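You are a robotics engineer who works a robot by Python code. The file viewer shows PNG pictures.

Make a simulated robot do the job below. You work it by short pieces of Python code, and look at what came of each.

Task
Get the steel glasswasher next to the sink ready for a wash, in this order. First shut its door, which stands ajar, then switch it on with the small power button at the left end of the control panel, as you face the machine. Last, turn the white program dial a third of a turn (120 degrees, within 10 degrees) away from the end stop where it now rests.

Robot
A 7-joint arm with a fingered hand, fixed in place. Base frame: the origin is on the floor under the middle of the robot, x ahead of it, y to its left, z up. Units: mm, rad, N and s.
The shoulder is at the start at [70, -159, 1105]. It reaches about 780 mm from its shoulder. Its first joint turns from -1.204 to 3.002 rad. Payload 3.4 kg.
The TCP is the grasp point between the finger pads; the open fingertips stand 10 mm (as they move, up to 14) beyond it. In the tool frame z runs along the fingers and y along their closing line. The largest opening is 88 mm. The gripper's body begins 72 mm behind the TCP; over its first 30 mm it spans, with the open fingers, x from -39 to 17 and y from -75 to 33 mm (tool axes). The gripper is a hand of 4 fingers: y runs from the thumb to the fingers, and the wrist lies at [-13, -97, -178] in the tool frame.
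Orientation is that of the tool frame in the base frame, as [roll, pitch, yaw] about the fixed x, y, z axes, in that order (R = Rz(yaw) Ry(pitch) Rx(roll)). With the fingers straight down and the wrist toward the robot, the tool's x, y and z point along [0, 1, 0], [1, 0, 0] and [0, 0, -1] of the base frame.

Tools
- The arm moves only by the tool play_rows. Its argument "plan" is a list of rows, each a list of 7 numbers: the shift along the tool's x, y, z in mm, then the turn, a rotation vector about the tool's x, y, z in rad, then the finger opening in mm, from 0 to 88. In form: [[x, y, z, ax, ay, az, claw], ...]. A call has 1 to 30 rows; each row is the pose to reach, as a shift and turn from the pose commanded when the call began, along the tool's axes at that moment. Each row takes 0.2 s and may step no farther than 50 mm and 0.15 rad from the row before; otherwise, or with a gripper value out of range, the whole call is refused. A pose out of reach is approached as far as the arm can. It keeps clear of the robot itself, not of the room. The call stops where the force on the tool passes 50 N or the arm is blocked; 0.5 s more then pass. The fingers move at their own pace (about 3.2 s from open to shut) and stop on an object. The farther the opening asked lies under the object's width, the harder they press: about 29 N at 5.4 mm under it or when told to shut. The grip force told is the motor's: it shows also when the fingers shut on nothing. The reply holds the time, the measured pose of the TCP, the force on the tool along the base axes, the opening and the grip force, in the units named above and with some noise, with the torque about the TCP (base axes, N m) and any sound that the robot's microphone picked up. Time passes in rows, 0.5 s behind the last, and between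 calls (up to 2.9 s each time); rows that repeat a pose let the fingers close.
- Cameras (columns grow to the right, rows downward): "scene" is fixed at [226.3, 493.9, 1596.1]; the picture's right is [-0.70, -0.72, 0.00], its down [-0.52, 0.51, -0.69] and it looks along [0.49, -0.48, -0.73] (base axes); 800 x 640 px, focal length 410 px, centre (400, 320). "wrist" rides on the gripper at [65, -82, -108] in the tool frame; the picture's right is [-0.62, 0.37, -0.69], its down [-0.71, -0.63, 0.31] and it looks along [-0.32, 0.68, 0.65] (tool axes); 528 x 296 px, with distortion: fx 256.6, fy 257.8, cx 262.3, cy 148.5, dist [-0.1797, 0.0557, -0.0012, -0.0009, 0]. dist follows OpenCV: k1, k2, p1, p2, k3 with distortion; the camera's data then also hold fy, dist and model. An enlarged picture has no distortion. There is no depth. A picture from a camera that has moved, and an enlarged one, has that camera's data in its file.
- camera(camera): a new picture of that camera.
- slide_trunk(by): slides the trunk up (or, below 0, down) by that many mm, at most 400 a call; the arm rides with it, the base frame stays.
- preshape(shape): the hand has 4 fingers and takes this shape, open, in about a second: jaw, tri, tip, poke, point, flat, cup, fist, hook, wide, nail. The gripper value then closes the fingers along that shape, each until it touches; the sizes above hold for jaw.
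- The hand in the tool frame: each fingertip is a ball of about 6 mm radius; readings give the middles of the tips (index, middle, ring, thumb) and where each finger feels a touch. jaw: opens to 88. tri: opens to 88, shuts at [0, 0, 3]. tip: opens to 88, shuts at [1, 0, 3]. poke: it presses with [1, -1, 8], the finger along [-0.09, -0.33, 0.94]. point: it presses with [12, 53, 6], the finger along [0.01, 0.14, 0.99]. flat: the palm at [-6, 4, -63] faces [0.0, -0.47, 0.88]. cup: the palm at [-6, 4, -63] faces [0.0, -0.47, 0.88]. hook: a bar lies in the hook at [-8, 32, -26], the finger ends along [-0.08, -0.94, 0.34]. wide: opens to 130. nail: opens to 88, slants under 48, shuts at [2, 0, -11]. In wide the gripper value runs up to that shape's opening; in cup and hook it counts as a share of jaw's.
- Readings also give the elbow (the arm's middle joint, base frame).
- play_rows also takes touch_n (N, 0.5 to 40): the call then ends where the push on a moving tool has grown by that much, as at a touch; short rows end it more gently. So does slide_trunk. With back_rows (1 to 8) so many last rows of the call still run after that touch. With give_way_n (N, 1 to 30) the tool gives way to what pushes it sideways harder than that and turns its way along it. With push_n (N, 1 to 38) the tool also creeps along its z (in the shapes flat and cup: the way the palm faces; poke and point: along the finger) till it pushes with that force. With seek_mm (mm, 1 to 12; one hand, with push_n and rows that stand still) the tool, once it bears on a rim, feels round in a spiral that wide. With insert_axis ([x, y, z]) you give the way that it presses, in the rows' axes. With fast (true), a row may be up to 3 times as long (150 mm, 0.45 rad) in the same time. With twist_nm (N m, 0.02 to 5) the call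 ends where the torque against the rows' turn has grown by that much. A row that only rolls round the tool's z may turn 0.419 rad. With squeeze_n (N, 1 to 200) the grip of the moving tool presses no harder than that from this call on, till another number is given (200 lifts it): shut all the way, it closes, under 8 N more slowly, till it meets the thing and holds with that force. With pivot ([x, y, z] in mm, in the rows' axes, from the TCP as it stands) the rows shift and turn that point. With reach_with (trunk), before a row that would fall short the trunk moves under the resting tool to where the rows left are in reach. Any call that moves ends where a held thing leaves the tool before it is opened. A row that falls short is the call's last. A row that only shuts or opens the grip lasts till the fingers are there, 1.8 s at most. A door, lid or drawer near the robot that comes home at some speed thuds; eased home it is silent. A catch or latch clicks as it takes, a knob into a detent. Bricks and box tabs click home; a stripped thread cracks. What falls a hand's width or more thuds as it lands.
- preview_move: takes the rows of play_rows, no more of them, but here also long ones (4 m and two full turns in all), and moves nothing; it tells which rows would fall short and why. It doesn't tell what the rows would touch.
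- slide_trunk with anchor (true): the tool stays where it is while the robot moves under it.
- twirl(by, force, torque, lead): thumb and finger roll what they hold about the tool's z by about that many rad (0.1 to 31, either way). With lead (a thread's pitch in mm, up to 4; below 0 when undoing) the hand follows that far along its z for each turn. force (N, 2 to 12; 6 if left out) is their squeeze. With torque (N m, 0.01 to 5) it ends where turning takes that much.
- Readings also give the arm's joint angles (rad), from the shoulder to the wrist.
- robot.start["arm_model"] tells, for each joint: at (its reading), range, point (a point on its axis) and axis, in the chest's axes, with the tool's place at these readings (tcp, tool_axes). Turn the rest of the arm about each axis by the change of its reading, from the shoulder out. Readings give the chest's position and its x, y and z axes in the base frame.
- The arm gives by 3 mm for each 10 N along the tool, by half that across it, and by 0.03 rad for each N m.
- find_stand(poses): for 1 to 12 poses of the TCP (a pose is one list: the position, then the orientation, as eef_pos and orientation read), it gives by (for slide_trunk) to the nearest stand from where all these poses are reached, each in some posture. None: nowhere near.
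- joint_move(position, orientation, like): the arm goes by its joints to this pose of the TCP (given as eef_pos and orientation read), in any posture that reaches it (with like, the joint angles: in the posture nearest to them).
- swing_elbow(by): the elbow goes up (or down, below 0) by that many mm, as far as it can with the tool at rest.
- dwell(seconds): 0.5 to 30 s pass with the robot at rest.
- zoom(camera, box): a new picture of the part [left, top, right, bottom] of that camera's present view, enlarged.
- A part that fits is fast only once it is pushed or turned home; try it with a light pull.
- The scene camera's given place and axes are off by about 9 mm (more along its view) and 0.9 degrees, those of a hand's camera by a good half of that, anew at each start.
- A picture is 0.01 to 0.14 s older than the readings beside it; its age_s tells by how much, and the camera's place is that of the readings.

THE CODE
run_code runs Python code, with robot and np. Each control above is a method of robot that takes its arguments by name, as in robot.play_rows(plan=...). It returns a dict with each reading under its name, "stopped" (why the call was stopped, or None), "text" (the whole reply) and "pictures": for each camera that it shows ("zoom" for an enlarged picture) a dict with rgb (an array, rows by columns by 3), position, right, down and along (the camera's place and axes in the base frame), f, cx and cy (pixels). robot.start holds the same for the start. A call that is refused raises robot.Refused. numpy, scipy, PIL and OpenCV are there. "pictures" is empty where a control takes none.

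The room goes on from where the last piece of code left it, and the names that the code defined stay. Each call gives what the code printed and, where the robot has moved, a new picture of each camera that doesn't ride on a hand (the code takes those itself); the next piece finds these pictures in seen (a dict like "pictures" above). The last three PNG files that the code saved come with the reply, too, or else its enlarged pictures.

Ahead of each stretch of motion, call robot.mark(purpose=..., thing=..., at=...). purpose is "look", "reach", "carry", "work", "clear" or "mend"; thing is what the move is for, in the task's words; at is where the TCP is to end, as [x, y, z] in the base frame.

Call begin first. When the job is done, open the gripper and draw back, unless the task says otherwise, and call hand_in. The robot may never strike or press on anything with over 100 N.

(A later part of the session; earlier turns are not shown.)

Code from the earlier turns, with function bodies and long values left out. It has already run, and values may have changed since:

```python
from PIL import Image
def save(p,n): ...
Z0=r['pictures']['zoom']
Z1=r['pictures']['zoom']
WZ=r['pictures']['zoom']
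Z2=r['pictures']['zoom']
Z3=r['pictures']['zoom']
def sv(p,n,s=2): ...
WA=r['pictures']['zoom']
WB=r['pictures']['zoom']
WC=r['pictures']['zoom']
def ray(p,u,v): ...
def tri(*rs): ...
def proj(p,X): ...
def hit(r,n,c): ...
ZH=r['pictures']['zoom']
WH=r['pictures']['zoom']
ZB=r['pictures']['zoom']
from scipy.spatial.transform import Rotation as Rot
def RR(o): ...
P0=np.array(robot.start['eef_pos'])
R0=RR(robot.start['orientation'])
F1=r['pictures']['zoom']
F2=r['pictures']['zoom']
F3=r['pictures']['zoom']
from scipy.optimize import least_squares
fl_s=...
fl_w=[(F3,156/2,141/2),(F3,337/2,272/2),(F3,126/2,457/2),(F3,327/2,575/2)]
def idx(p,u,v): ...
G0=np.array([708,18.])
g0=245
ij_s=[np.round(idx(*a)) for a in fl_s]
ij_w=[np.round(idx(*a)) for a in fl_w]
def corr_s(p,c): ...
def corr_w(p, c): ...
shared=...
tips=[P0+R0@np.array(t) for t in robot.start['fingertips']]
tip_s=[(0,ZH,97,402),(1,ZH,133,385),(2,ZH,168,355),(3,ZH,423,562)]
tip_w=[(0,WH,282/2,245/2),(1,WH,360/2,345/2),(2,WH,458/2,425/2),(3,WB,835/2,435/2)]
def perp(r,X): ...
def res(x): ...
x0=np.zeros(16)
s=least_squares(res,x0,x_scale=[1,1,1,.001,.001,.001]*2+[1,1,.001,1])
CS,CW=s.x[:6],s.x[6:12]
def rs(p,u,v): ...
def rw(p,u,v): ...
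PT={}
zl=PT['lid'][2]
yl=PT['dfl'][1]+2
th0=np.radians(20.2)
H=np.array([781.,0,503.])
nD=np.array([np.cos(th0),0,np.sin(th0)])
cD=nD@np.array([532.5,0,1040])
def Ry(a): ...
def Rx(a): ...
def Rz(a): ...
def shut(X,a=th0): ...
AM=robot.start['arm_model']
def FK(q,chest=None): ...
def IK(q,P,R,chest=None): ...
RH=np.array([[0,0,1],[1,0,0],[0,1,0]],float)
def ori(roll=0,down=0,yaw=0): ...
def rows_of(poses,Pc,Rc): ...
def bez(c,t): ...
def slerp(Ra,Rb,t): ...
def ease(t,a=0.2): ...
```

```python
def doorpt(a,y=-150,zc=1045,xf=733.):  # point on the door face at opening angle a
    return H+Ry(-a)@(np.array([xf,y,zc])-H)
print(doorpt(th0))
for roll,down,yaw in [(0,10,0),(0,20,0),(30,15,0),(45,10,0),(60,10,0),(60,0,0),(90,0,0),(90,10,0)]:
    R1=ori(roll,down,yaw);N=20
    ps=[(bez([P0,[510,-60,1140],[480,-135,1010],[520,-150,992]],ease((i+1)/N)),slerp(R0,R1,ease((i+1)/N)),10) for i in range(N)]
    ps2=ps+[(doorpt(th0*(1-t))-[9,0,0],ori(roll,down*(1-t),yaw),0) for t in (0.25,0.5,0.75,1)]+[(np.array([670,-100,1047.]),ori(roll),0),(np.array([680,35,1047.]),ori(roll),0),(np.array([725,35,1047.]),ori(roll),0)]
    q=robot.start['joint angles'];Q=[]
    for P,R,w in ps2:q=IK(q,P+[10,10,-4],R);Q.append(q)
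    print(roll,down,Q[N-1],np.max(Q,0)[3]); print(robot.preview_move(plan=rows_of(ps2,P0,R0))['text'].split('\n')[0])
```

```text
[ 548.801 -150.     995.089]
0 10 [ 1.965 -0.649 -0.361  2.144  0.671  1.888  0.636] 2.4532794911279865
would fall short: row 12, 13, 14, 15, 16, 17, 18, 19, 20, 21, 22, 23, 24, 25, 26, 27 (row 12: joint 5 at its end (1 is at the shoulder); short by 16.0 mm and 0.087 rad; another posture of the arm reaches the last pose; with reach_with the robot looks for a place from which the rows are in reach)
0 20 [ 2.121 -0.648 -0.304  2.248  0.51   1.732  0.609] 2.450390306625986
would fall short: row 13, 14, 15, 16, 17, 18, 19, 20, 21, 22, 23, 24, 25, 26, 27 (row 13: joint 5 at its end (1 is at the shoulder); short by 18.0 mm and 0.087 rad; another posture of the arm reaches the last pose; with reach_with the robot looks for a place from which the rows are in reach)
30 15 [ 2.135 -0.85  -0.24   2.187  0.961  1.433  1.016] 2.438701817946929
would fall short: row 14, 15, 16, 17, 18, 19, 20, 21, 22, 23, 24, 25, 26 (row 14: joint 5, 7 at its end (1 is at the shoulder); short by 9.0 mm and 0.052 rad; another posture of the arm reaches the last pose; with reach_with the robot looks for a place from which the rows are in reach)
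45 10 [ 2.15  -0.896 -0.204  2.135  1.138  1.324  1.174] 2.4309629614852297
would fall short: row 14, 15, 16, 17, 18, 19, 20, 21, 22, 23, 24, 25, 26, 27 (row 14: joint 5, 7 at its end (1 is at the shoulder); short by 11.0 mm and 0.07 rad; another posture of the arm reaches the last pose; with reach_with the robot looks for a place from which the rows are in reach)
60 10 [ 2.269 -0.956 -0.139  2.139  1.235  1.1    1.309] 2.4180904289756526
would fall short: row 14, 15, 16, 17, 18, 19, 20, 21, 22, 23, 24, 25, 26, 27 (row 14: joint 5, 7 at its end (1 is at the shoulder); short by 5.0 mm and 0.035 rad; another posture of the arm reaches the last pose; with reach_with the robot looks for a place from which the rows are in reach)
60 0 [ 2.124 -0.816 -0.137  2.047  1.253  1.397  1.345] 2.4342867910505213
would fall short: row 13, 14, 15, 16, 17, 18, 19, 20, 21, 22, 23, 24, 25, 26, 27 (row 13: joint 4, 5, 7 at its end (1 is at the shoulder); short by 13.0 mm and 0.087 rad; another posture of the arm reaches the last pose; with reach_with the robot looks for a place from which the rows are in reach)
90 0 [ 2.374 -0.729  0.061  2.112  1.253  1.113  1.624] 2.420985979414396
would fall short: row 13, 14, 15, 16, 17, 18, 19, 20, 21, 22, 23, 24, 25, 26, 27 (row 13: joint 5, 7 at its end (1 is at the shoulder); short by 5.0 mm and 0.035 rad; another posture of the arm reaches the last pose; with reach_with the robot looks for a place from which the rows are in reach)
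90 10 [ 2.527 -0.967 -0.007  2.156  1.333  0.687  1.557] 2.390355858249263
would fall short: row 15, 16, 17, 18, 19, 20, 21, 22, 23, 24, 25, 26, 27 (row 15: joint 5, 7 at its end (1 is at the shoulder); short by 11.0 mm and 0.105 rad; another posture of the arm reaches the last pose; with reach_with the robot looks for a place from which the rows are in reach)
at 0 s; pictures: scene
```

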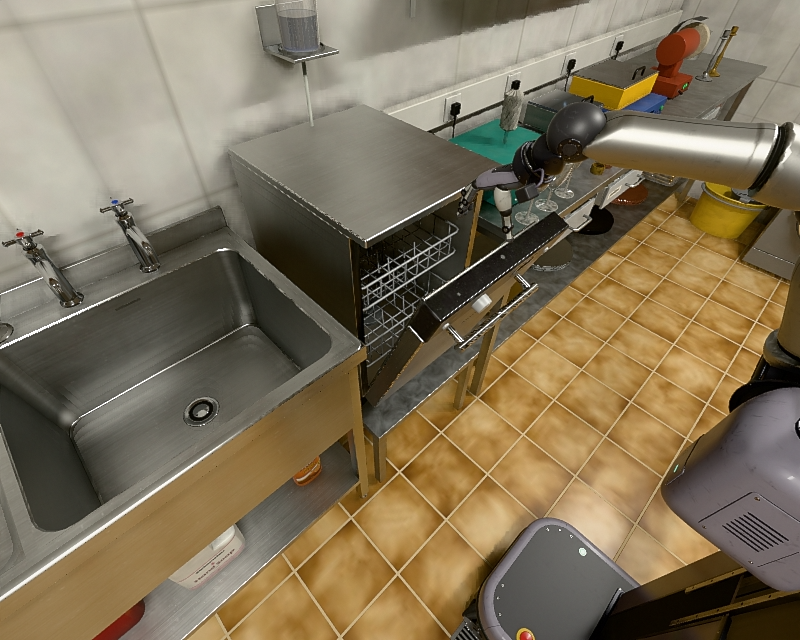

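```python
def sm(t): t=np.clip(t,0,1); return t*t*(3-2*t)
def path1(roll,down,yaw,k,N=20,ctrl=([510,-50,1140],[478,-125,1010],[520,-150,992])):
    ps=[]
    for i in range(N):
        t=ease((i+1)/N); tr=1-(1-t)**k
        ps.append((bez([P0,*ctrl],t),ori(roll*tr,90+(down-90)*t,yaw*t),max(0,88*(1-(i+1)/15))))
    return ps
for roll,down,yaw,k in [(60,10,0,1),(60,10,0,1.6),(75,10,0,1),(75,10,0,1.5),(90,10,0,1),(90,0,0,1),(90,0,0,1.5),(75,0,0,1.5)]:
    N=20
    ps=path1(roll,down,yaw,k)
    ps2=ps+[(doorpt(th0*(1-t))-[9,0,0],ori(roll,down*(1-t),yaw),0) for t in (0.5,1)]+[(np.array([670,-100,1047.]),ori(roll),0),(np.array([680,35,1047.]),ori(roll),0),(np.array([725,35,1047.]),ori(roll),0),(np.array([670,-68,1047.]),ori(30),0),(np.array([715,-68,1047.]),ori(30),0),(np.array([715,-68,1047.]),ori(90),0),(np.array([715,-68,1047.]),ori(150),0)]
    q=robot.start['joint angles'];Q=[]
    for P,R,w in ps2:q=IK(q,P+[10,10,-4],R);Q.append(q)
    print(roll,down,k,Q[N-1],np.max(Q,0)[3],np.max(Q[:N],0)[5]); print(robot.preview_move(plan=rows_of(ps2,P0,R0))['text'].split('\n')[0])
```

```text
60 10 1 [ 3.191 -1.935  0.401  2.139  1.611  0.262  1.5  ] 2.3516020366510046 0.3912375658981625
would fall short: row 15, 16, 17, 18, 19, 20, 21, 22, 23, 24, 25, 26, 27, 28, 29 (row 15: joint 5, 6, 7 at its end (1 is at the shoulder); short by 4.0 mm and 0.017 rad; another posture of the arm reaches the last pose; with reach_with the robot looks for a place from which the rows are in reach)
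60 10 1.6 [ 3.443 -1.813  0.715  2.139  1.53   0.399  1.5  ] 2.31439679874093 0.3994540049061305
would fall short: row 16, 17, 18, 19, 20, 21, 22, 23, 24, 25, 26, 27, 28, 29 (row 16: joint 5, 6, 7 at its end (1 is at the shoulder); short by 15.0 mm and 0.105 rad; another posture of the arm reaches the last pose; with reach_with the robot looks for a place from which the rows are in reach)
75 10 1 [ 3.438 -1.76   0.649  2.146  1.556  0.213  1.612] 2.3106897281015666 0.22853004447541636
would fall short: row 15, 16, 17, 18, 19, 20, 21, 22, 23, 24, 25, 26, 27, 28, 29 (row 15: joint 6, 7 at its end (1 is at the shoulder); short by 6.0 mm and 0.052 rad; another posture of the arm reaches the last pose; with reach_with the robot looks for a place from which the rows are in reach)
75 10 1.5 [ 3.625 -1.725  0.857  2.146  1.534  0.258  1.607] 2.266667118335143 0.2578028647093339
would fall short: row 14, 15, 16, 17, 18, 19, 20, 21, 22, 23, 24, 25, 26, 27, 28, 29 (row 14: joint 6, 7 at its end (1 is at the shoulder); short by 4.0 mm and 0.035 rad; another posture of the arm reaches the last pose; with reach_with the robot looks for a place from which the rows are in reach)
90 10 1 [ 3.533 -1.709  0.681  2.156  1.046  0.035  2.253] 5.616997609548973 0.05340099252277954
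would fall short: row 14, 15, 16, 17, 18, 19, 20, 21, 22, 23, 24, 25, 26, 27, 28, 29 (row 14: joint 6, 7 at its end (1 is at the shoulder); short by 6.0 mm and 0.052 rad; another posture of the arm reaches the last pose; with reach_with the robot looks for a place from which the rows are in reach)
90 0 1 [ 4.047 -1.7    1.323  2.112  1.67   0.312  1.754] 2.280956957914371 0.3124366755986426
would fall short: row 13, 14, 15, 16, 17, 18, 19, 20, 21, 22, 23, 24, 25, 26, 27, 28, 29 (row 13: joint 6, 7 at its end (1 is at the shoulder); short by 4.0 mm and 0.035 rad; another posture of the arm reaches the last pose; with reach_with the robot looks for a place from which the rows are in reach)
90 0 1.5 [ 6.223 -1.112  3.311  2.112  0.987 -0.103  2.663] 13.939537618888567 -0.0168182812154791
would fall short: row 13, 14, 15, 16, 17, 18, 19, 20, 21, 22, 23, 24, 25, 26, 27, 28, 29 (row 13: joint 6, 7 at its end (1 is at the shoulder); short by 17.0 mm and 0.14 rad; another posture of the arm reaches the last pose; with reach_with the robot looks for a place from which the rows are in reach)
75 0 1.5 [ 4.126 -1.745  1.479  2.077  1.696  0.537  1.561] 2.2768620355544393 0.5366359495346096
would fall short: row 13, 14, 15, 16, 17, 18, 19, 20, 21, 22, 23, 24, 25, 26, 27, 28, 29 (row 13: joint 6, 7 at its end (1 is at the shoulder); short by 4.0 mm and 0.035 rad; another posture of the arm reaches the last pose; with reach_with the robot looks for a place from which the rows are in reach)
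at 0 s; pictures: scene
```

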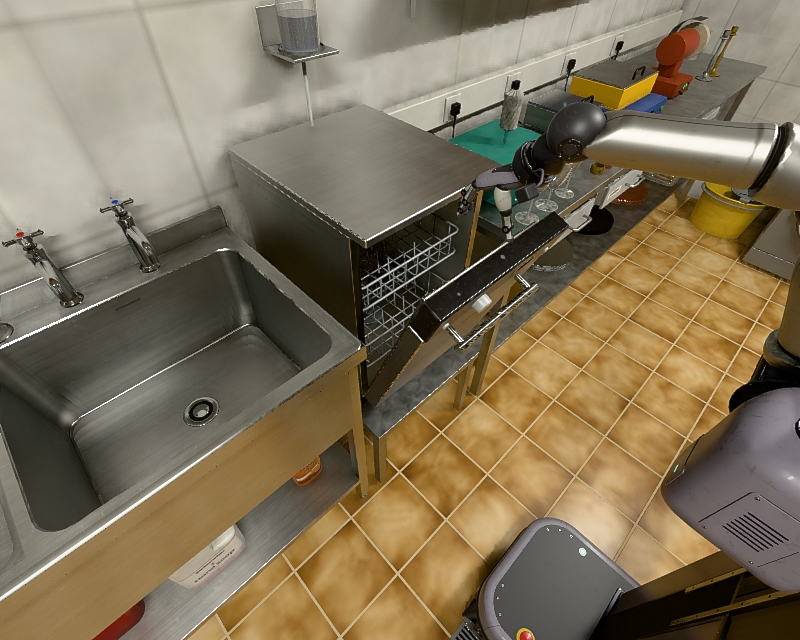

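```python
r=robot.preview_move(plan=rows_of(path1(-30,10,0,1),P0,R0)); print({k:v for k,v in r.items() if k!='pictures'})
for roll,down,yaw,k in [(0,10,0,1),(-15,10,0,1),(-30,10,0,1),(-45,10,0,1),(-60,10,0,1),(-90,10,0,1),(-60,0,0,1.5),(-90,0,0,1),(0,10,15,1),(0,10,30,1),(-30,10,15,1),(0,30,0,1),(0,30,15,1),(-30,25,0,1)]:
    N=20
    ps=path1(roll,down,yaw,k)
    ps2=ps+[(doorpt(th0*(1-t))-[9,0,0],ori(roll,down*(1-t),yaw*(1-t)),0) for t in (0.5,1)]+[(np.array([670,-100,1047.]),ori(roll),0),(np.array([680,35,1047.]),ori(roll),0),(np.array([725,35,1047.]),ori(roll),0)]
    print(roll,down,yaw,k,robot.preview_move(plan=rows_of(ps2,P0,R0))['text'].split('\n')[0][:200])
```

```text
{'stopped': None, 'text': 'would fall short: row 12, 13, 14, 15, 16, 17, 18, 19, 20 (row 12: joint 5 at its end (1 is at the shoulder); short by 17.0 mm and 0.087 rad; another posture of the arm reaches the last pose; with reach_with the robot looks for a place from which the rows are in reach)\nfingertips at the last pose, as now bent (base frame): [[531.0, -119.0, 1030.0], [533.0, -131.0, 1038.0], [531.0, -143.0, 1045.0], [515.0, -173.0, 948.0]]', 'would fall short': 'row 12, 13, 14, 15, 16, 17, 18, 19, 20 (row 12: joint 5 at its end (1 is at the shoulder); short by 17.0 mm and 0.087 rad; another posture of the arm reaches the last pose; with reach_with the robot looks for a place from which the rows are in reach)', 'fingertips at the last pose, as now bent (base frame)': [[531.0, -119.0, 1030.0], [533.0, -131.0, 1038.0], [531.0, -143.0, 1045.0], [515.0, -173.0, 948.0]]}
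0 10 0 1 would fall short: row 12, 13, 14, 15, 16, 17, 18, 19, 20, 21, 22, 23, 24 (row 12: joint 5 at its end (1 is at the shoulder); short by 13.0 mm and 0.07 rad; another posture of the arm reaches the last 
-15 10 0 1 would fall short: row 12, 13, 14, 15, 16, 17, 18, 19, 20, 21, 22, 23, 24, 25 (row 12: joint 5 at its end (1 is at the shoulder); short by 19.0 mm and 0.105 rad; another posture of the arm reaches the 
-30 10 0 1 would fall short: row 12, 13, 14, 15, 16, 17, 18, 19, 20, 21, 22, 23, 24, 25 (row 12: joint 5 at its end (1 is at the shoulder); short by 17.0 mm and 0.087 rad; another posture of the arm reaches the 
-45 10 0 1 would fall short: row 12, 13, 14, 15, 16, 17, 18, 19, 20, 21, 22, 23, 24, 25 (row 12: joint 5 at its end (1 is at the shoulder); short by 15.0 mm and 0.087 rad; another posture of the arm reaches the 
-60 10 0 1 would fall short: row 14, 15, 16, 17, 18, 19, 20, 21 (row 14: joint 3, 5 at its end (1 is at the shoulder); short by 16.0 mm and 0.105 rad; another posture of the arm reaches the last pose; with reach
-90 10 0 1 every row is in reach
-60 0 0 1.5 would fall short: row 13, 14, 15, 16, 17, 18, 19, 20, 21, 22 (row 13: joint 3, 5 at its end (1 is at the shoulder); short by 9.0 mm and 0.052 rad; another posture of the arm reaches the last pose; wit
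-90 0 0 1 would fall short: row 15, 16, 17, 18, 19, 20 (row 15: joint 3, 5 at its end (1 is at the shoulder); short by 8.0 mm and 0.07 rad; another posture of the arm reaches the last pose; with reach_with the 
0 10 15 1 would fall short: row 11, 12, 13, 14, 15, 16, 17, 18, 19, 20, 21, 22, 23, 24, 25 (row 11: joint 5 at its end (1 is at the shoulder); short by 6.0 mm and 0.035 rad; another posture of the arm reaches t
0 10 30 1 would fall short: row 12, 13, 14, 15, 16, 17, 18, 19, 20, 21, 22, 23, 24, 25 (row 12: joint 5 at its end (1 is at the shoulder); short by 16.0 mm and 0.087 rad; another posture of the arm reaches the 
-30 10 15 1 would fall short: row 13, 14, 15, 16, 17, 18, 19, 20, 21, 22, 23, 24, 25 (row 13: joint 3, 5 at its end (1 is at the shoulder); short by 17.0 mm and 0.105 rad; another posture of the arm reaches the l
0 30 0 1 would fall short: row 14, 15, 16, 17, 18, 19, 20, 21, 22, 23, 24, 25 (row 14: joint 5 at its end (1 is at the shoulder); short by 16.0 mm and 0.07 rad; another posture of the arm reaches the last pose
0 30 15 1 would fall short: row 14, 15, 16, 17, 18, 19, 20, 21, 22, 23, 24, 25 (row 14: joint 5 at its end (1 is at the shoulder); short by 14.0 mm and 0.07 rad; another posture of the arm reaches the last pose
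-30 25 0 1 would fall short: row 14, 15, 16, 17, 18, 19, 20, 21, 22, 23, 24, 25 (row 14: joint 3, 5 at its end (1 is at the shoulder); short by 16.0 mm and 0.087 rad; another posture of the arm reaches the last
at 0 s; pictures: scene
```

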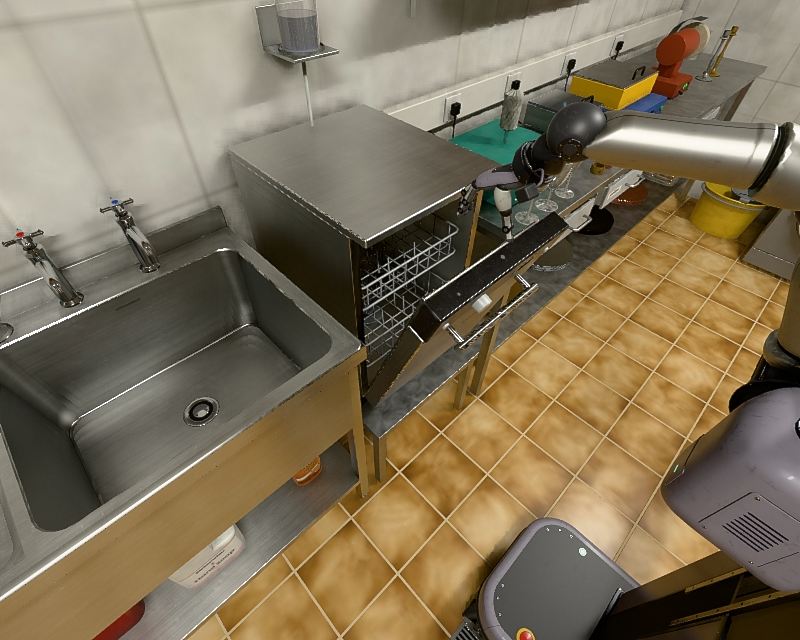

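```python
def path2(roll,down,yaw,N=20,ctrl=([510,-50,1140],[478,-125,1010],[520,-150,992])):
    R1=ori(roll,down,yaw)
    return [(bez([P0,*ctrl],ease((i+1)/N)),slerp(R0,R1,ease((i+1)/N)),max(0,88*(1-(i+1)/15))) for i in range(N)]
for kind in (1,2):
  for roll,down,yaw in [(-90,10,0),(-90,15,0),(-100,10,0),(-100,0,0),(-110,10,0),(-110,0,0),(-120,0,0),(-120,-10,0)]:
    ps=path1(roll,down,yaw,1) if kind==1 else path2(roll,down,yaw)
    ps2=ps+[(doorpt(0)-[9,0,0],ori(roll),0),(np.array([670,-100,1047.]),ori(roll),0),(np.array([680,35,1047.]),ori(roll),0),(np.array([725,35,1047.]),ori(roll),0),(np.array([670,-68,1047.]),ori(-180),0),(np.array([715,-68,1047.]),ori(-180),0),(np.array([715,-68,1047.]),ori(-120),0),(np.array([715,-68,1047.]),ori(-60),0),(np.array([715,-68,1047.]),ori(-40),0),(np.array([715,-68,1047.]),ori(-20),0)]
    print(kind,roll,down,yaw,robot.preview_move(plan=rows_of(ps2,P0,R0))['text'].split('\n')[0][:200])
```

```text
1 -90 10 0 every row is in reach
1 -90 15 0 every row is in reach
1 -100 10 0 every row is in reach
1 -100 0 0 would fall short: row 19 (row 19: joint 3, 5 at its end (1 is at the shoulder); short by 3.0 mm and 0.052 rad; another posture of the arm reaches the last pose; with reach_with the robot looks for a p
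1 -110 10 0 every row is in reach
1 -110 0 0 every row is in reach
1 -120 0 0 every row is in reach
1 -120 -10 0 would fall short: row 19 (row 19: joint 3, 5 at its end (1 is at the shoulder); short by 3.0 mm and 0.052 rad; another posture of the arm reaches the last pose; with reach_with the robot looks for a p
2 -90 10 0 every row is in reach
2 -90 15 0 every row is in reach
2 -100 10 0 every row is in reach
2 -100 0 0 would fall short: row 16, 17, 18, 19, 20 (row 16: joint 3, 5 at its end (1 is at the shoulder); short by 13.0 mm and 0.14 rad; another posture of the arm reaches the last pose; with reach_with the rob
2 -110 10 0 every row is in reach
2 -110 0 0 every row is in reach
2 -120 0 0 every row is in reach
2 -120 -10 0 would fall short: row 14, 15, 16, 17, 18, 19, 20 (row 14: joint 5 at its end (1 is at the shoulder); short by 16.0 mm and 0.157 rad; another posture of the arm reaches the last pose; with reach_with t
at 0 s; pictures: scene
```

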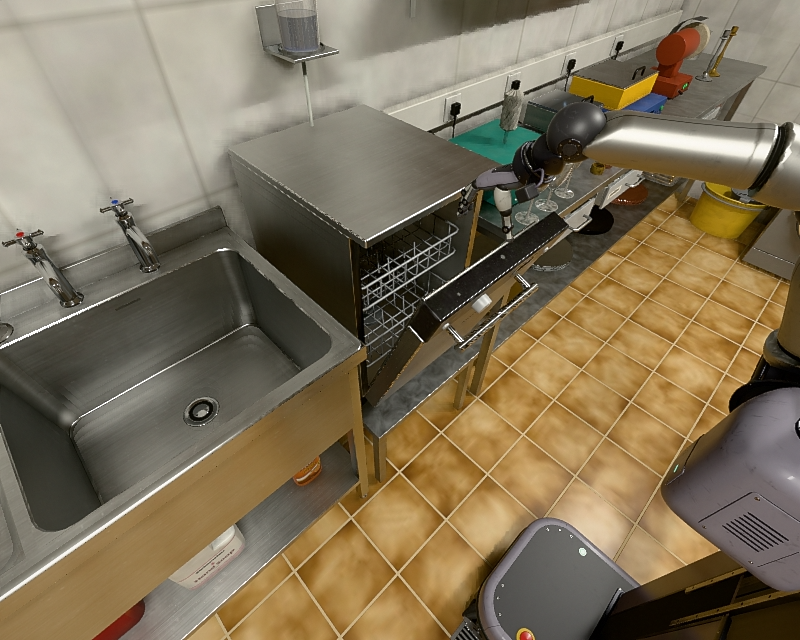

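```python
import itertools
def handpts(w):
    s=w/88
    pts=[[x,y,z] for x in(-32,14) for y,z in((12+44*s,9),(30+32*s,-10),(38+24*s,-35),(35,-70))]+[[x,y,z] for x in(-10,12) for y,z in((-13-44*s,9),(-35-22*s,-20),(-50,-60))]
    pts+=[[65+a,-82+b,-108+c] for a,b,c in itertools.product((-30,30),repeat=3)]
    return np.array(pts,float)
def boxd(X,lo,hi): return np.linalg.norm(np.maximum(0,np.maximum(np.array(lo)-X,X-np.array(hi))),axis=1).min()
def clear(P,R,w,a):
    X=P+handpts(w)@R.T; Xs=H+(X-H)@Ry(a).T
    return np.round([boxd(Xs,[733,-386,505],[781,68,1092]),boxd(Xs,[704,-90,1025],[733,-46,1069]),boxd(Xs,[672,-308,944],[692,-8,964])])
ps=path2(-110,8,0,N=20,ctrl=([505,-55,1135],[476,-145,1000],[515,-165,974]))
for P,R,w in ps: print(P,round(w),clear(P,R,min(88,w+15),th0))
rows=np.array(rows_of(ps,P0,R0)); d=np.diff(np.vstack([np.zeros(7),rows]),axis=0); print(np.linalg.norm(d[:,:3],axis=1).max(),np.linalg.norm(d[:,3:6],axis=1).max())
print(robot.preview_move(plan=rows.tolist())['text'])
```

```text
[ 543.478  -35.482 1193.482] 82 [131. 175. 284.]
[ 540.738  -37.076 1189.07 ] 76 [127. 171. 278.]
[ 536.263  -40.208 1181.215] 70 [119. 162. 269.]
[ 530.225  -45.508 1169.277] 65 [107. 149. 255.]
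[ 523.714  -52.71  1154.499] 59 [ 94. 133. 239.]
[ 517.7    -60.938 1138.77 ] 53 [ 80. 117. 223.]
[ 512.267  -69.985 1122.36 ] 47 [ 67.  98. 207.]
[ 507.5    -79.648 1105.538] 41 [ 53.  80. 191.]
[ 503.483  -89.722 1088.574] 35 [ 39.  63. 175.]
[ 500.3   -100.    1071.737] 29 [ 24.  47. 157.]
[ 498.036 -110.278 1055.298] 23 [ 18.  32. 140.]
[ 496.775 -120.352 1039.526] 18 [ 23.  18. 123.]
[ 496.602 -130.015 1024.69 ] 12 [ 11.  18. 108.]
[ 497.6   -139.062 1011.061] 6 [ 9. 23. 94.]
[ 499.855 -147.29   998.908] 0 [14. 29. 82.]
[ 503.45  -154.492  988.5  ] 0 [18. 26. 70.]
[ 507.762 -159.792  981.037] 0 [20. 28. 61.]
[ 511.541 -162.924  976.751] 0 [20. 31. 55.]
[ 514.098 -164.518  974.629] 0 [20. 32. 52.]
[ 515. -165.  974.] 0 [20. 32. 51.]
20.13425559602479 0.14028439086643243
every row is in reach
fingertips at the last pose, as now bent (base frame): [[516.0, -118.0, 951.0], [519.0, -113.0, 964.0], [517.0, -108.0, 977.0], [520.0, -210.0, 990.0]]
at 0 s; pictures: scene
```

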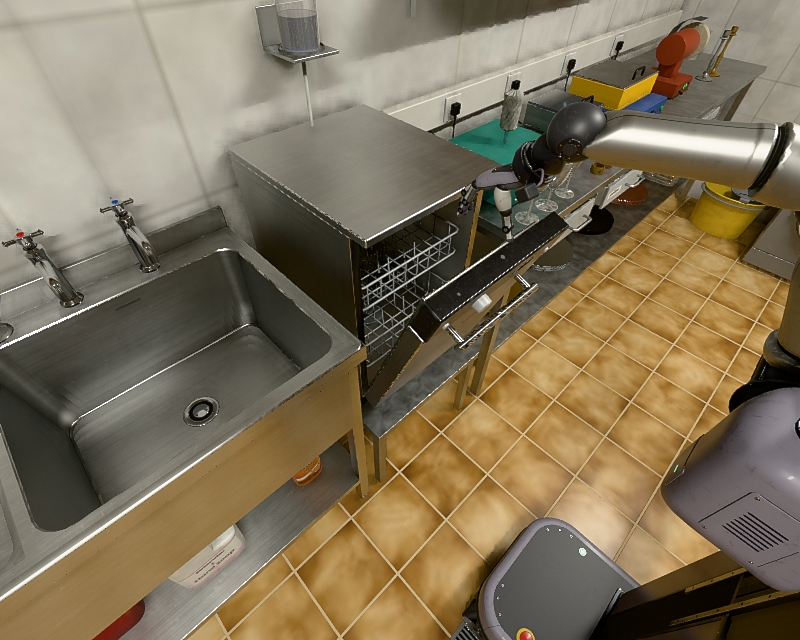

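```python
ST={'P':P0.copy(),'R':R0.copy()}
def show(r):
    print('\n'.join(l for l in r['text'].split('\n') if not l.startswith(('chest axes','trunk travel'))))
def go(ps,**kw):
    r=robot.play_rows(plan=rows_of(ps,ST['P'],ST['R']),**kw)
    if r['stopped']: ST['P'],ST['R']=np.array(r['eef_pos']),RR(r['orientation'])
    else: ST['P'],ST['R']=np.array(ps[-1][0],float),ps[-1][1]
    ST['r']=r; show(r)
    print('stopped:',r['stopped'],'| err',np.array(r['eef_pos'])-ps[-1][0],np.degrees(Rot.from_matrix(RR(r['orientation'])@ps[-1][1].T).as_rotvec()))
    return r
def prev(ps): return robot.preview_move(plan=rows_of(ps,ST['P'],ST['R']))['text'].split('\n')[0]
ps=path2(-110,8,0,N=20,ctrl=([490,-60,1150],[455,-155,1000],[508,-165,974]))
cl=np.array([clear(P,R,min(88,w+15),th0) for P,R,w in ps]).min(0); t=prev(ps); print(cl,t)
if cl.min()>=20 and t.startswith('every'):
    robot.mark(purpose='reach',thing='glasswasher door',at=[508,-165,974])
    r=go(ps); print(r['pictures'].keys())
    W1=robot.camera(camera='wrist')['pictures']['wrist']; sv(W1,'w1.png')
    Z=robot.zoom(camera='scene',box=[400,200,660,408])['pictures']['zoom']; save(Z,'z.png')
```

```text
[22. 30. 54.] every row is in reach
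clock: 5.6
eef_pos: [509.4, -162.7, 972.7]
orientation: [-1.977, 1.191, -1.948]
force: [-0.5, -0.1, -0.3]
ft_torque: [-0.01, 0.04, 0.0]
width: 0.0
grip_force: 2.9
shape: jaw
fingertips: [[6.3, 2.1, 3.7], [-9.1, 1.4, 3.3], [-23.1, 2.2, 0.2], [-0.8, -6.4, 1.5]]
joint angles: [2.119, 1.389, 0.752, 2.257, -2.896, -0.201, -0.487]
elbow: [138.7, -428.3, 1121.8]
joints allow a turn about the tool's z of: [0.0, -2.967]
chest position: [-7.2, -9.6, 1105.8]
stopped: None | err [ 1.4  2.3 -1.3] [-0.137  0.423  0.183]
dict_keys([])
at 6 s; pictures: scene, w1.png, z.png
```

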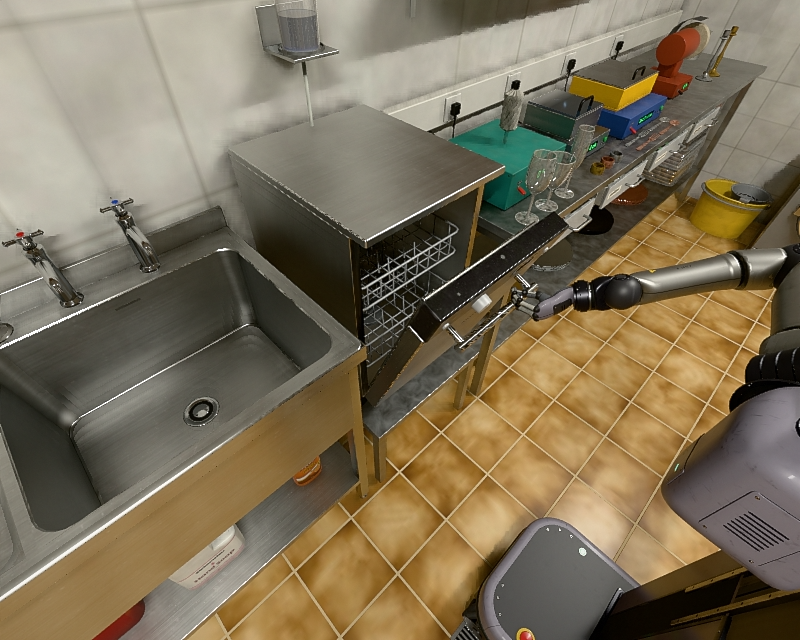

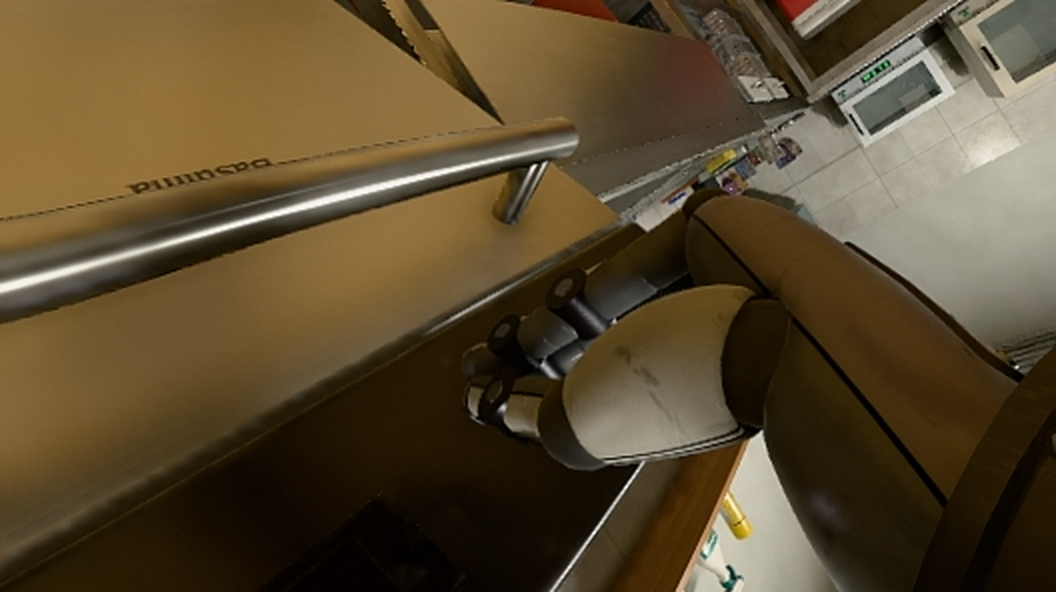

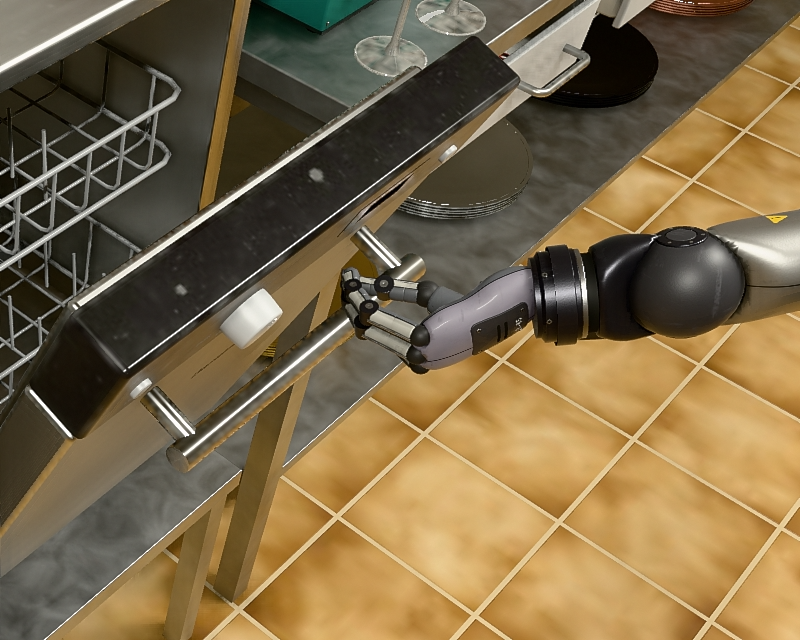

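```python
import cv2
def projd(p,X):
    X=np.atleast_2d(X); d=X-p['position']; z=d@p['along']; x=d@p['right']/z; y=d@p['down']/z
    if 'dist' in p:
        k1,k2,p1,p2,k3=p['dist']; r2=x*x+y*y; f=1+k1*r2+k2*r2*r2
        x,y=x*f+2*p1*x*y+p2*(r2+2*x*x), y*f+p1*(r2+2*y*y)+2*p2*x*y
    return np.c_[p['cx']+p['f']*x,p['cy']+p.get('fy',p['f'])*y]
def rect(p,a,xf,y0,y1,z0,z1,s,gamma=1.0):
    ys=np.arange(y0,y1,-1/s);zs=np.arange(z0,z1,-1/s);Y,Zg=np.meshgrid(ys,zs)
    X=np.c_[np.full(Y.size,xf),Y.ravel(),Zg.ravel()];X=H+(X-H)@Ry(-a).T
    uv=projd(p,X).astype('float32')
    im=cv2.remap(np.asarray(p['rgb']).astype('uint8'),uv[:,0].reshape(Y.shape),uv[:,1].reshape(Y.shape),cv2.INTER_CUBIC)
    return (255*(im/255.)**gamma).astype('uint8')
Image.fromarray(rect(corr_w(W1,CW),th0,733,80,-320,1120,900,2.5,0.5)).save('rect.png')
print('handle end',tri(rs(Z1,335,583),rw(WB,128,93.5))[0],projd(corr_w(W1,CW),PT['hl'])*2)
print('ring tip',proj(corr_s(Z,CS),np.array(r['eef_pos'])+RR(r['orientation'])@np.array(r['fingertips'][2])))
def pushpose(a):
    f=a/th0; R=ori(-110,8*f)
    c=doorpt(a,y=-155,zc=1045,xf=727.)  # ring fingertip centre
    return c-R@np.array([-23,2,0.2+3.3*max(0,1-a/np.radians(6))]),R,0
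for a in (20.2,15,10,5,2,0): print(a,pushpose(np.radians(a))[0])
print(prev([pushpose(np.radians(a)) for a in np.linspace(21,0,15)]))
```

```text
handle end [532.841  -8.316 892.015] [[564.837 136.815]]
ring tip [350.254 274.674]
20.2 [ 540.059 -164.746  972.32 ]
15 [ 586.195 -164.746  991.76 ]
10 [ 632.058 -164.746 1006.524]
5 [ 678.494 -164.746 1017.341]
2 [ 705.428 -164.746 1021.892]
0 [ 723.5   -164.746 1024.071]
every row is in reach
at 7 s; pictures: scene, rect.png
```

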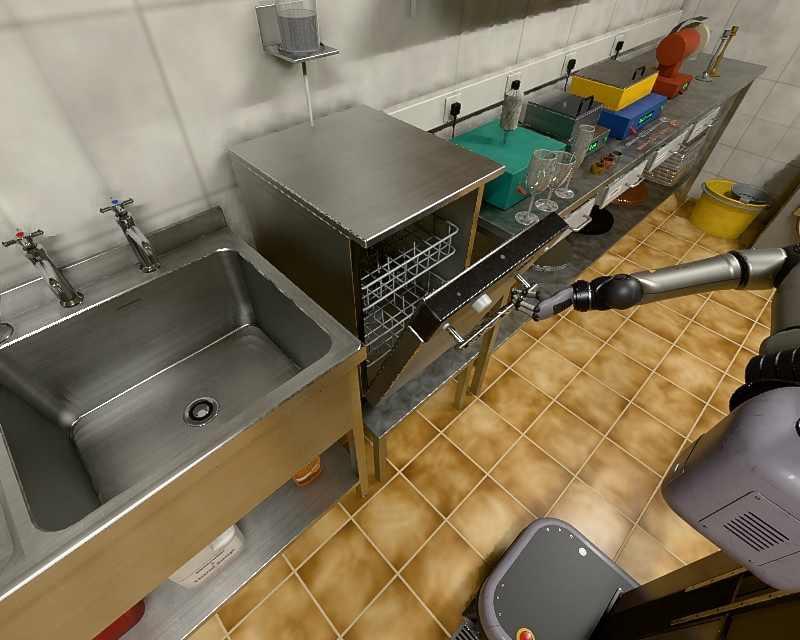

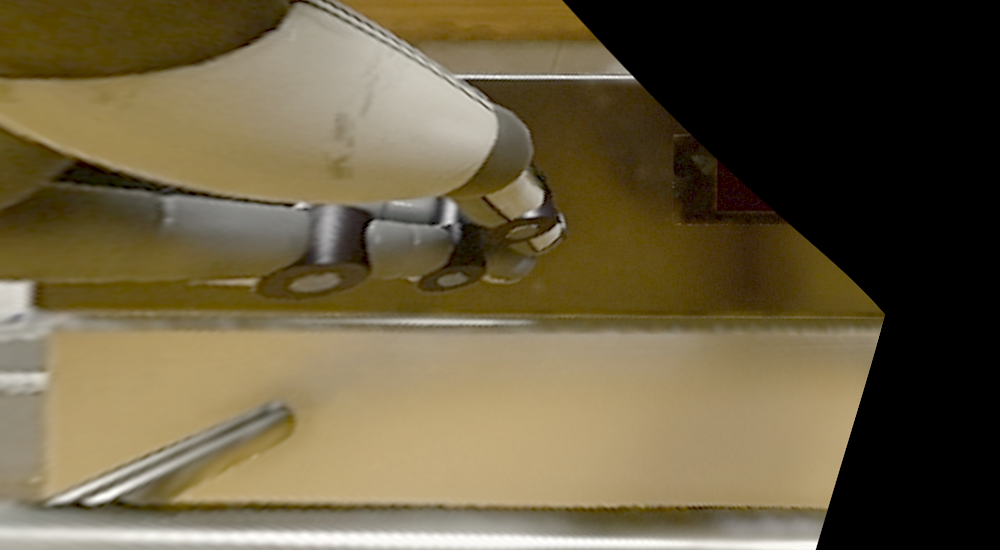

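```python
for y in (-330,-345,-360): print(y,hit(rs(Z2,620,374),[0,1,0],y),hit(rs(Z2,610,430),[0,1,0],y))
# upper rack front rail: line along y seen in both cameras
def plane2(r1,r2): n=np.cross(r1[1],r2[1]); n/=np.linalg.norm(n); return n,n@r1[0]
n,c=plane2(rs(Z2,392,517),rs(Z2,610,385))
for uv in ((920/2,55/2),(1050/2,218/2)): print(hit(rw(WA,*uv),n,c))
```

```text
-330 [ 806.799 -330.     912.863] [ 809.416 -330.     831.472]
-345 [ 817.444 -345.     900.351] [ 820.109 -345.     817.465]
-360 [ 828.089 -360.     887.839] [ 830.802 -360.     803.458]
[814.232  12.283 900.234]
[-42208.07   11813.727  51517.479]
at 7 s; pictures: none, as the robot has not moved
```

```python
def pushpose(a):
    f=min(1,max(0,a/np.radians(23.5))); R=ori(-110,8*f)
    c=doorpt(a,y=-147,zc=1047,xf=727.)
    return c-R@np.array([-23,2,0.2+3.3*min(1,max(0,1-a/np.radians(6)))]),R,0
a0=np.radians(23.7); off=ST['P']-pushpose(a0)[0]; print(off)
N=22; ps=[]
for i in range(N):
    t=ease((i+1)/N,0.25); a=a0+(np.radians(2.2)-a0)*t
    P,R,w=pushpose(a); ps.append((P+off*(1-sm((a0-a)/np.radians(3.3))),R,0))
t=prev(ps+[pushpose(np.radians(-1.5))]); print(t)
if t.startswith('every'):
    robot.mark(purpose='work',thing='glasswasher door',at=[724,-157,1026])
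    r=go(ps)
    if not r['stopped'] and np.linalg.norm(r['force'])<20 and np.linalg.norm(np.array(r['eef_pos'])-ps[-1][0])<10:
        ZD=robot.zoom(camera='scene',box=[340,150,520,294])['pictures']['zoom']; save(ZD,'zd.png')
        r=go([pushpose(np.radians(a)) for a in np.linspace(1.8,-1.4,10)],touch_n=25)
    Z=robot.zoom(camera='scene',box=[340,150,520,294])['pictures']['zoom']; save(Z,'z.png')
    W2=robot.camera(camera='wrist')['pictures']['wrist']; sv(W2,'w2.png')
```

```text
[-1.784 -8.254 15.282]
every row is in reach
clock: 11.8
eef_pos: [704.0, -154.0, 1022.8]
orientation: [-1.609, 1.223, -1.604]
force: [-0.2, 0.6, 0.8]
ft_torque: [0.0, 0.01, -0.02]
width: 0.0
grip_force: 3.3
shape: jaw
fingertips: [[7.1, 0.0, 2.5], [-10.5, 0.8, 3.0], [-23.1, 2.2, 0.2], [-0.9, -1.3, -0.7]]
joint angles: [1.822, 0.82, 1.059, 1.412, -2.398, 0.119, -0.819]
elbow: [281.0, -346.0, 1144.8]
joints allow a turn about the tool's z of: [6.283, -1.396]
chest position: [-7.6, -9.7, 1106.5]
heard: click
stopped: None | err [ 0.407  2.746 -0.829] [ 0.086 -0.003  0.154]
clock: 14.3
eef_pos: [718.3, -151.3, 1021.5]
orientation: [-1.581, 1.228, -1.571]
force: [-8.9, -0.6, 0.9]
ft_torque: [0.0, -0.02, 0.03]
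width: 0.0
grip_force: 2.6
shape: jaw
fingertips: [[7.1, 0.0, 2.5], [-9.9, -0.2, 2.3], [-23.1, 2.2, 0.2], [-1.6, -3.5, -0.7]]
touch: [[4.8, 1.8, 6.4], [-7.6, -1.0, 6.7], -, -]
joint angles: [1.815, 0.752, 1.028, 1.309, -2.375, 0.178, -0.806]
elbow: [286.4, -332.9, 1144.9]
joints allow a turn about the tool's z of: [6.283, -1.396]
chest position: [-9.2, -10.9, 1105.8]
stopped in row 10: the force on the tool changed by as much as was asked; the commanded pose now lies on the row's line, as far along as the tool got
stopped: stopped in row 10: the force on the tool changed by as much as was asked; the commanded pose now lies on the row's line, as far along as the tool got | err [-18.507   5.446  -5.728] [0.359 0.198 0.538]
at 14 s; pictures: scene, zd.png, z.png, w2.png
```

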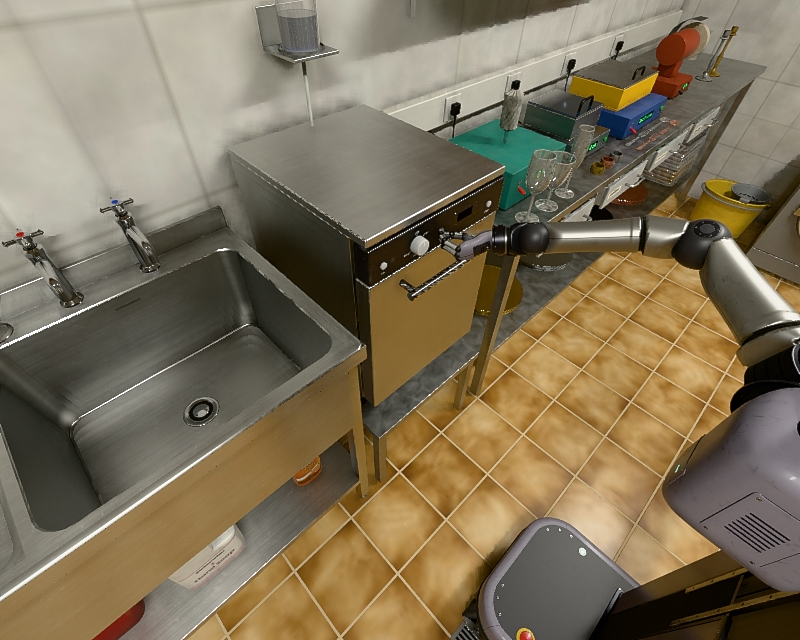

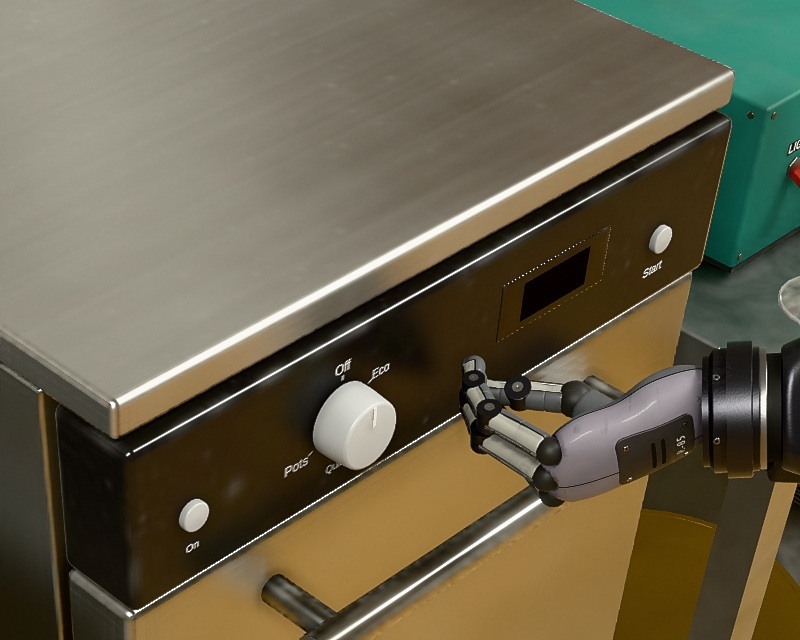

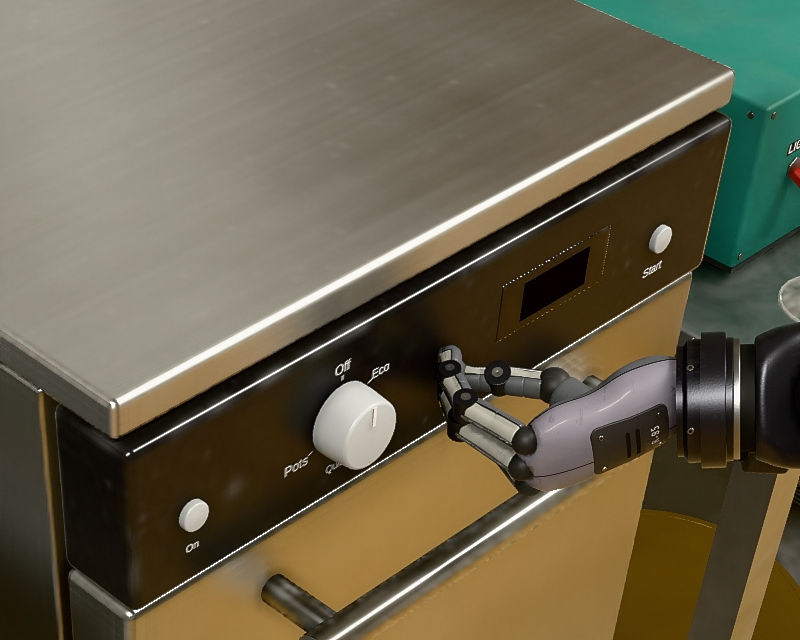

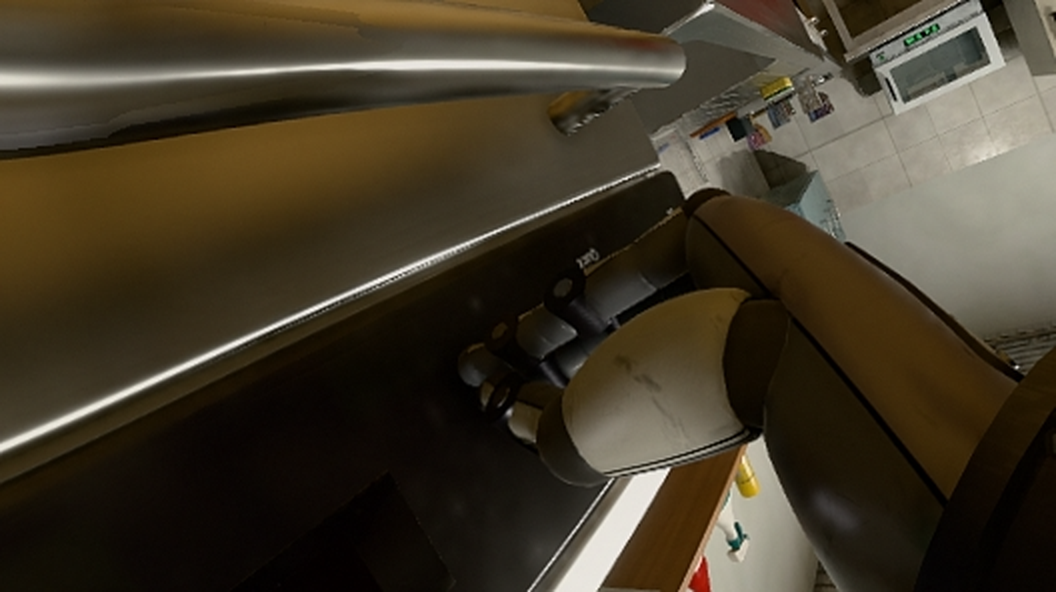

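```python
r2=ST['r']
ZA=robot.zoom(camera='scene',box=[365,210,465,290])['pictures']['zoom']; save(ZA,'za.png')
P2=np.array(r2['eef_pos']);R2=RR(r2['orientation'])
for t in r2['fingertips']: X=P2+R2@np.array(t);print(X,proj(corr_s(ZA,CS),X))
WE=robot.zoom(camera='wrist',box=[260,70,380,138])['pictures']['zoom']; sv(WE,'we.png')
a=rect(corr_s(ZA,CS),0,728,80,-200,1115,985,3.5,0.7); b=rect(corr_w(W2,CW),0,728,80,-200,1115,985,3.5,0.5)
Image.fromarray(np.vstack([a,b])).save('rect.png')
print(FK(r2['joint angles'],r2)[0],P2)
```

```text
[ 720.799 -153.663 1014.805] [623.697 228.66 ]
[ 720.603 -148.139 1030.883] [616.912 191.148]
[ 718.48  -141.462 1042.516] [610.811 169.963]
[ 717.635 -154.065 1024.186] [635.763 206.453]
[ 727.298 -143.892 1017.037] [ 718.3 -151.3 1021.5]
at 14 s; pictures: za.png, we.png, rect.png
```

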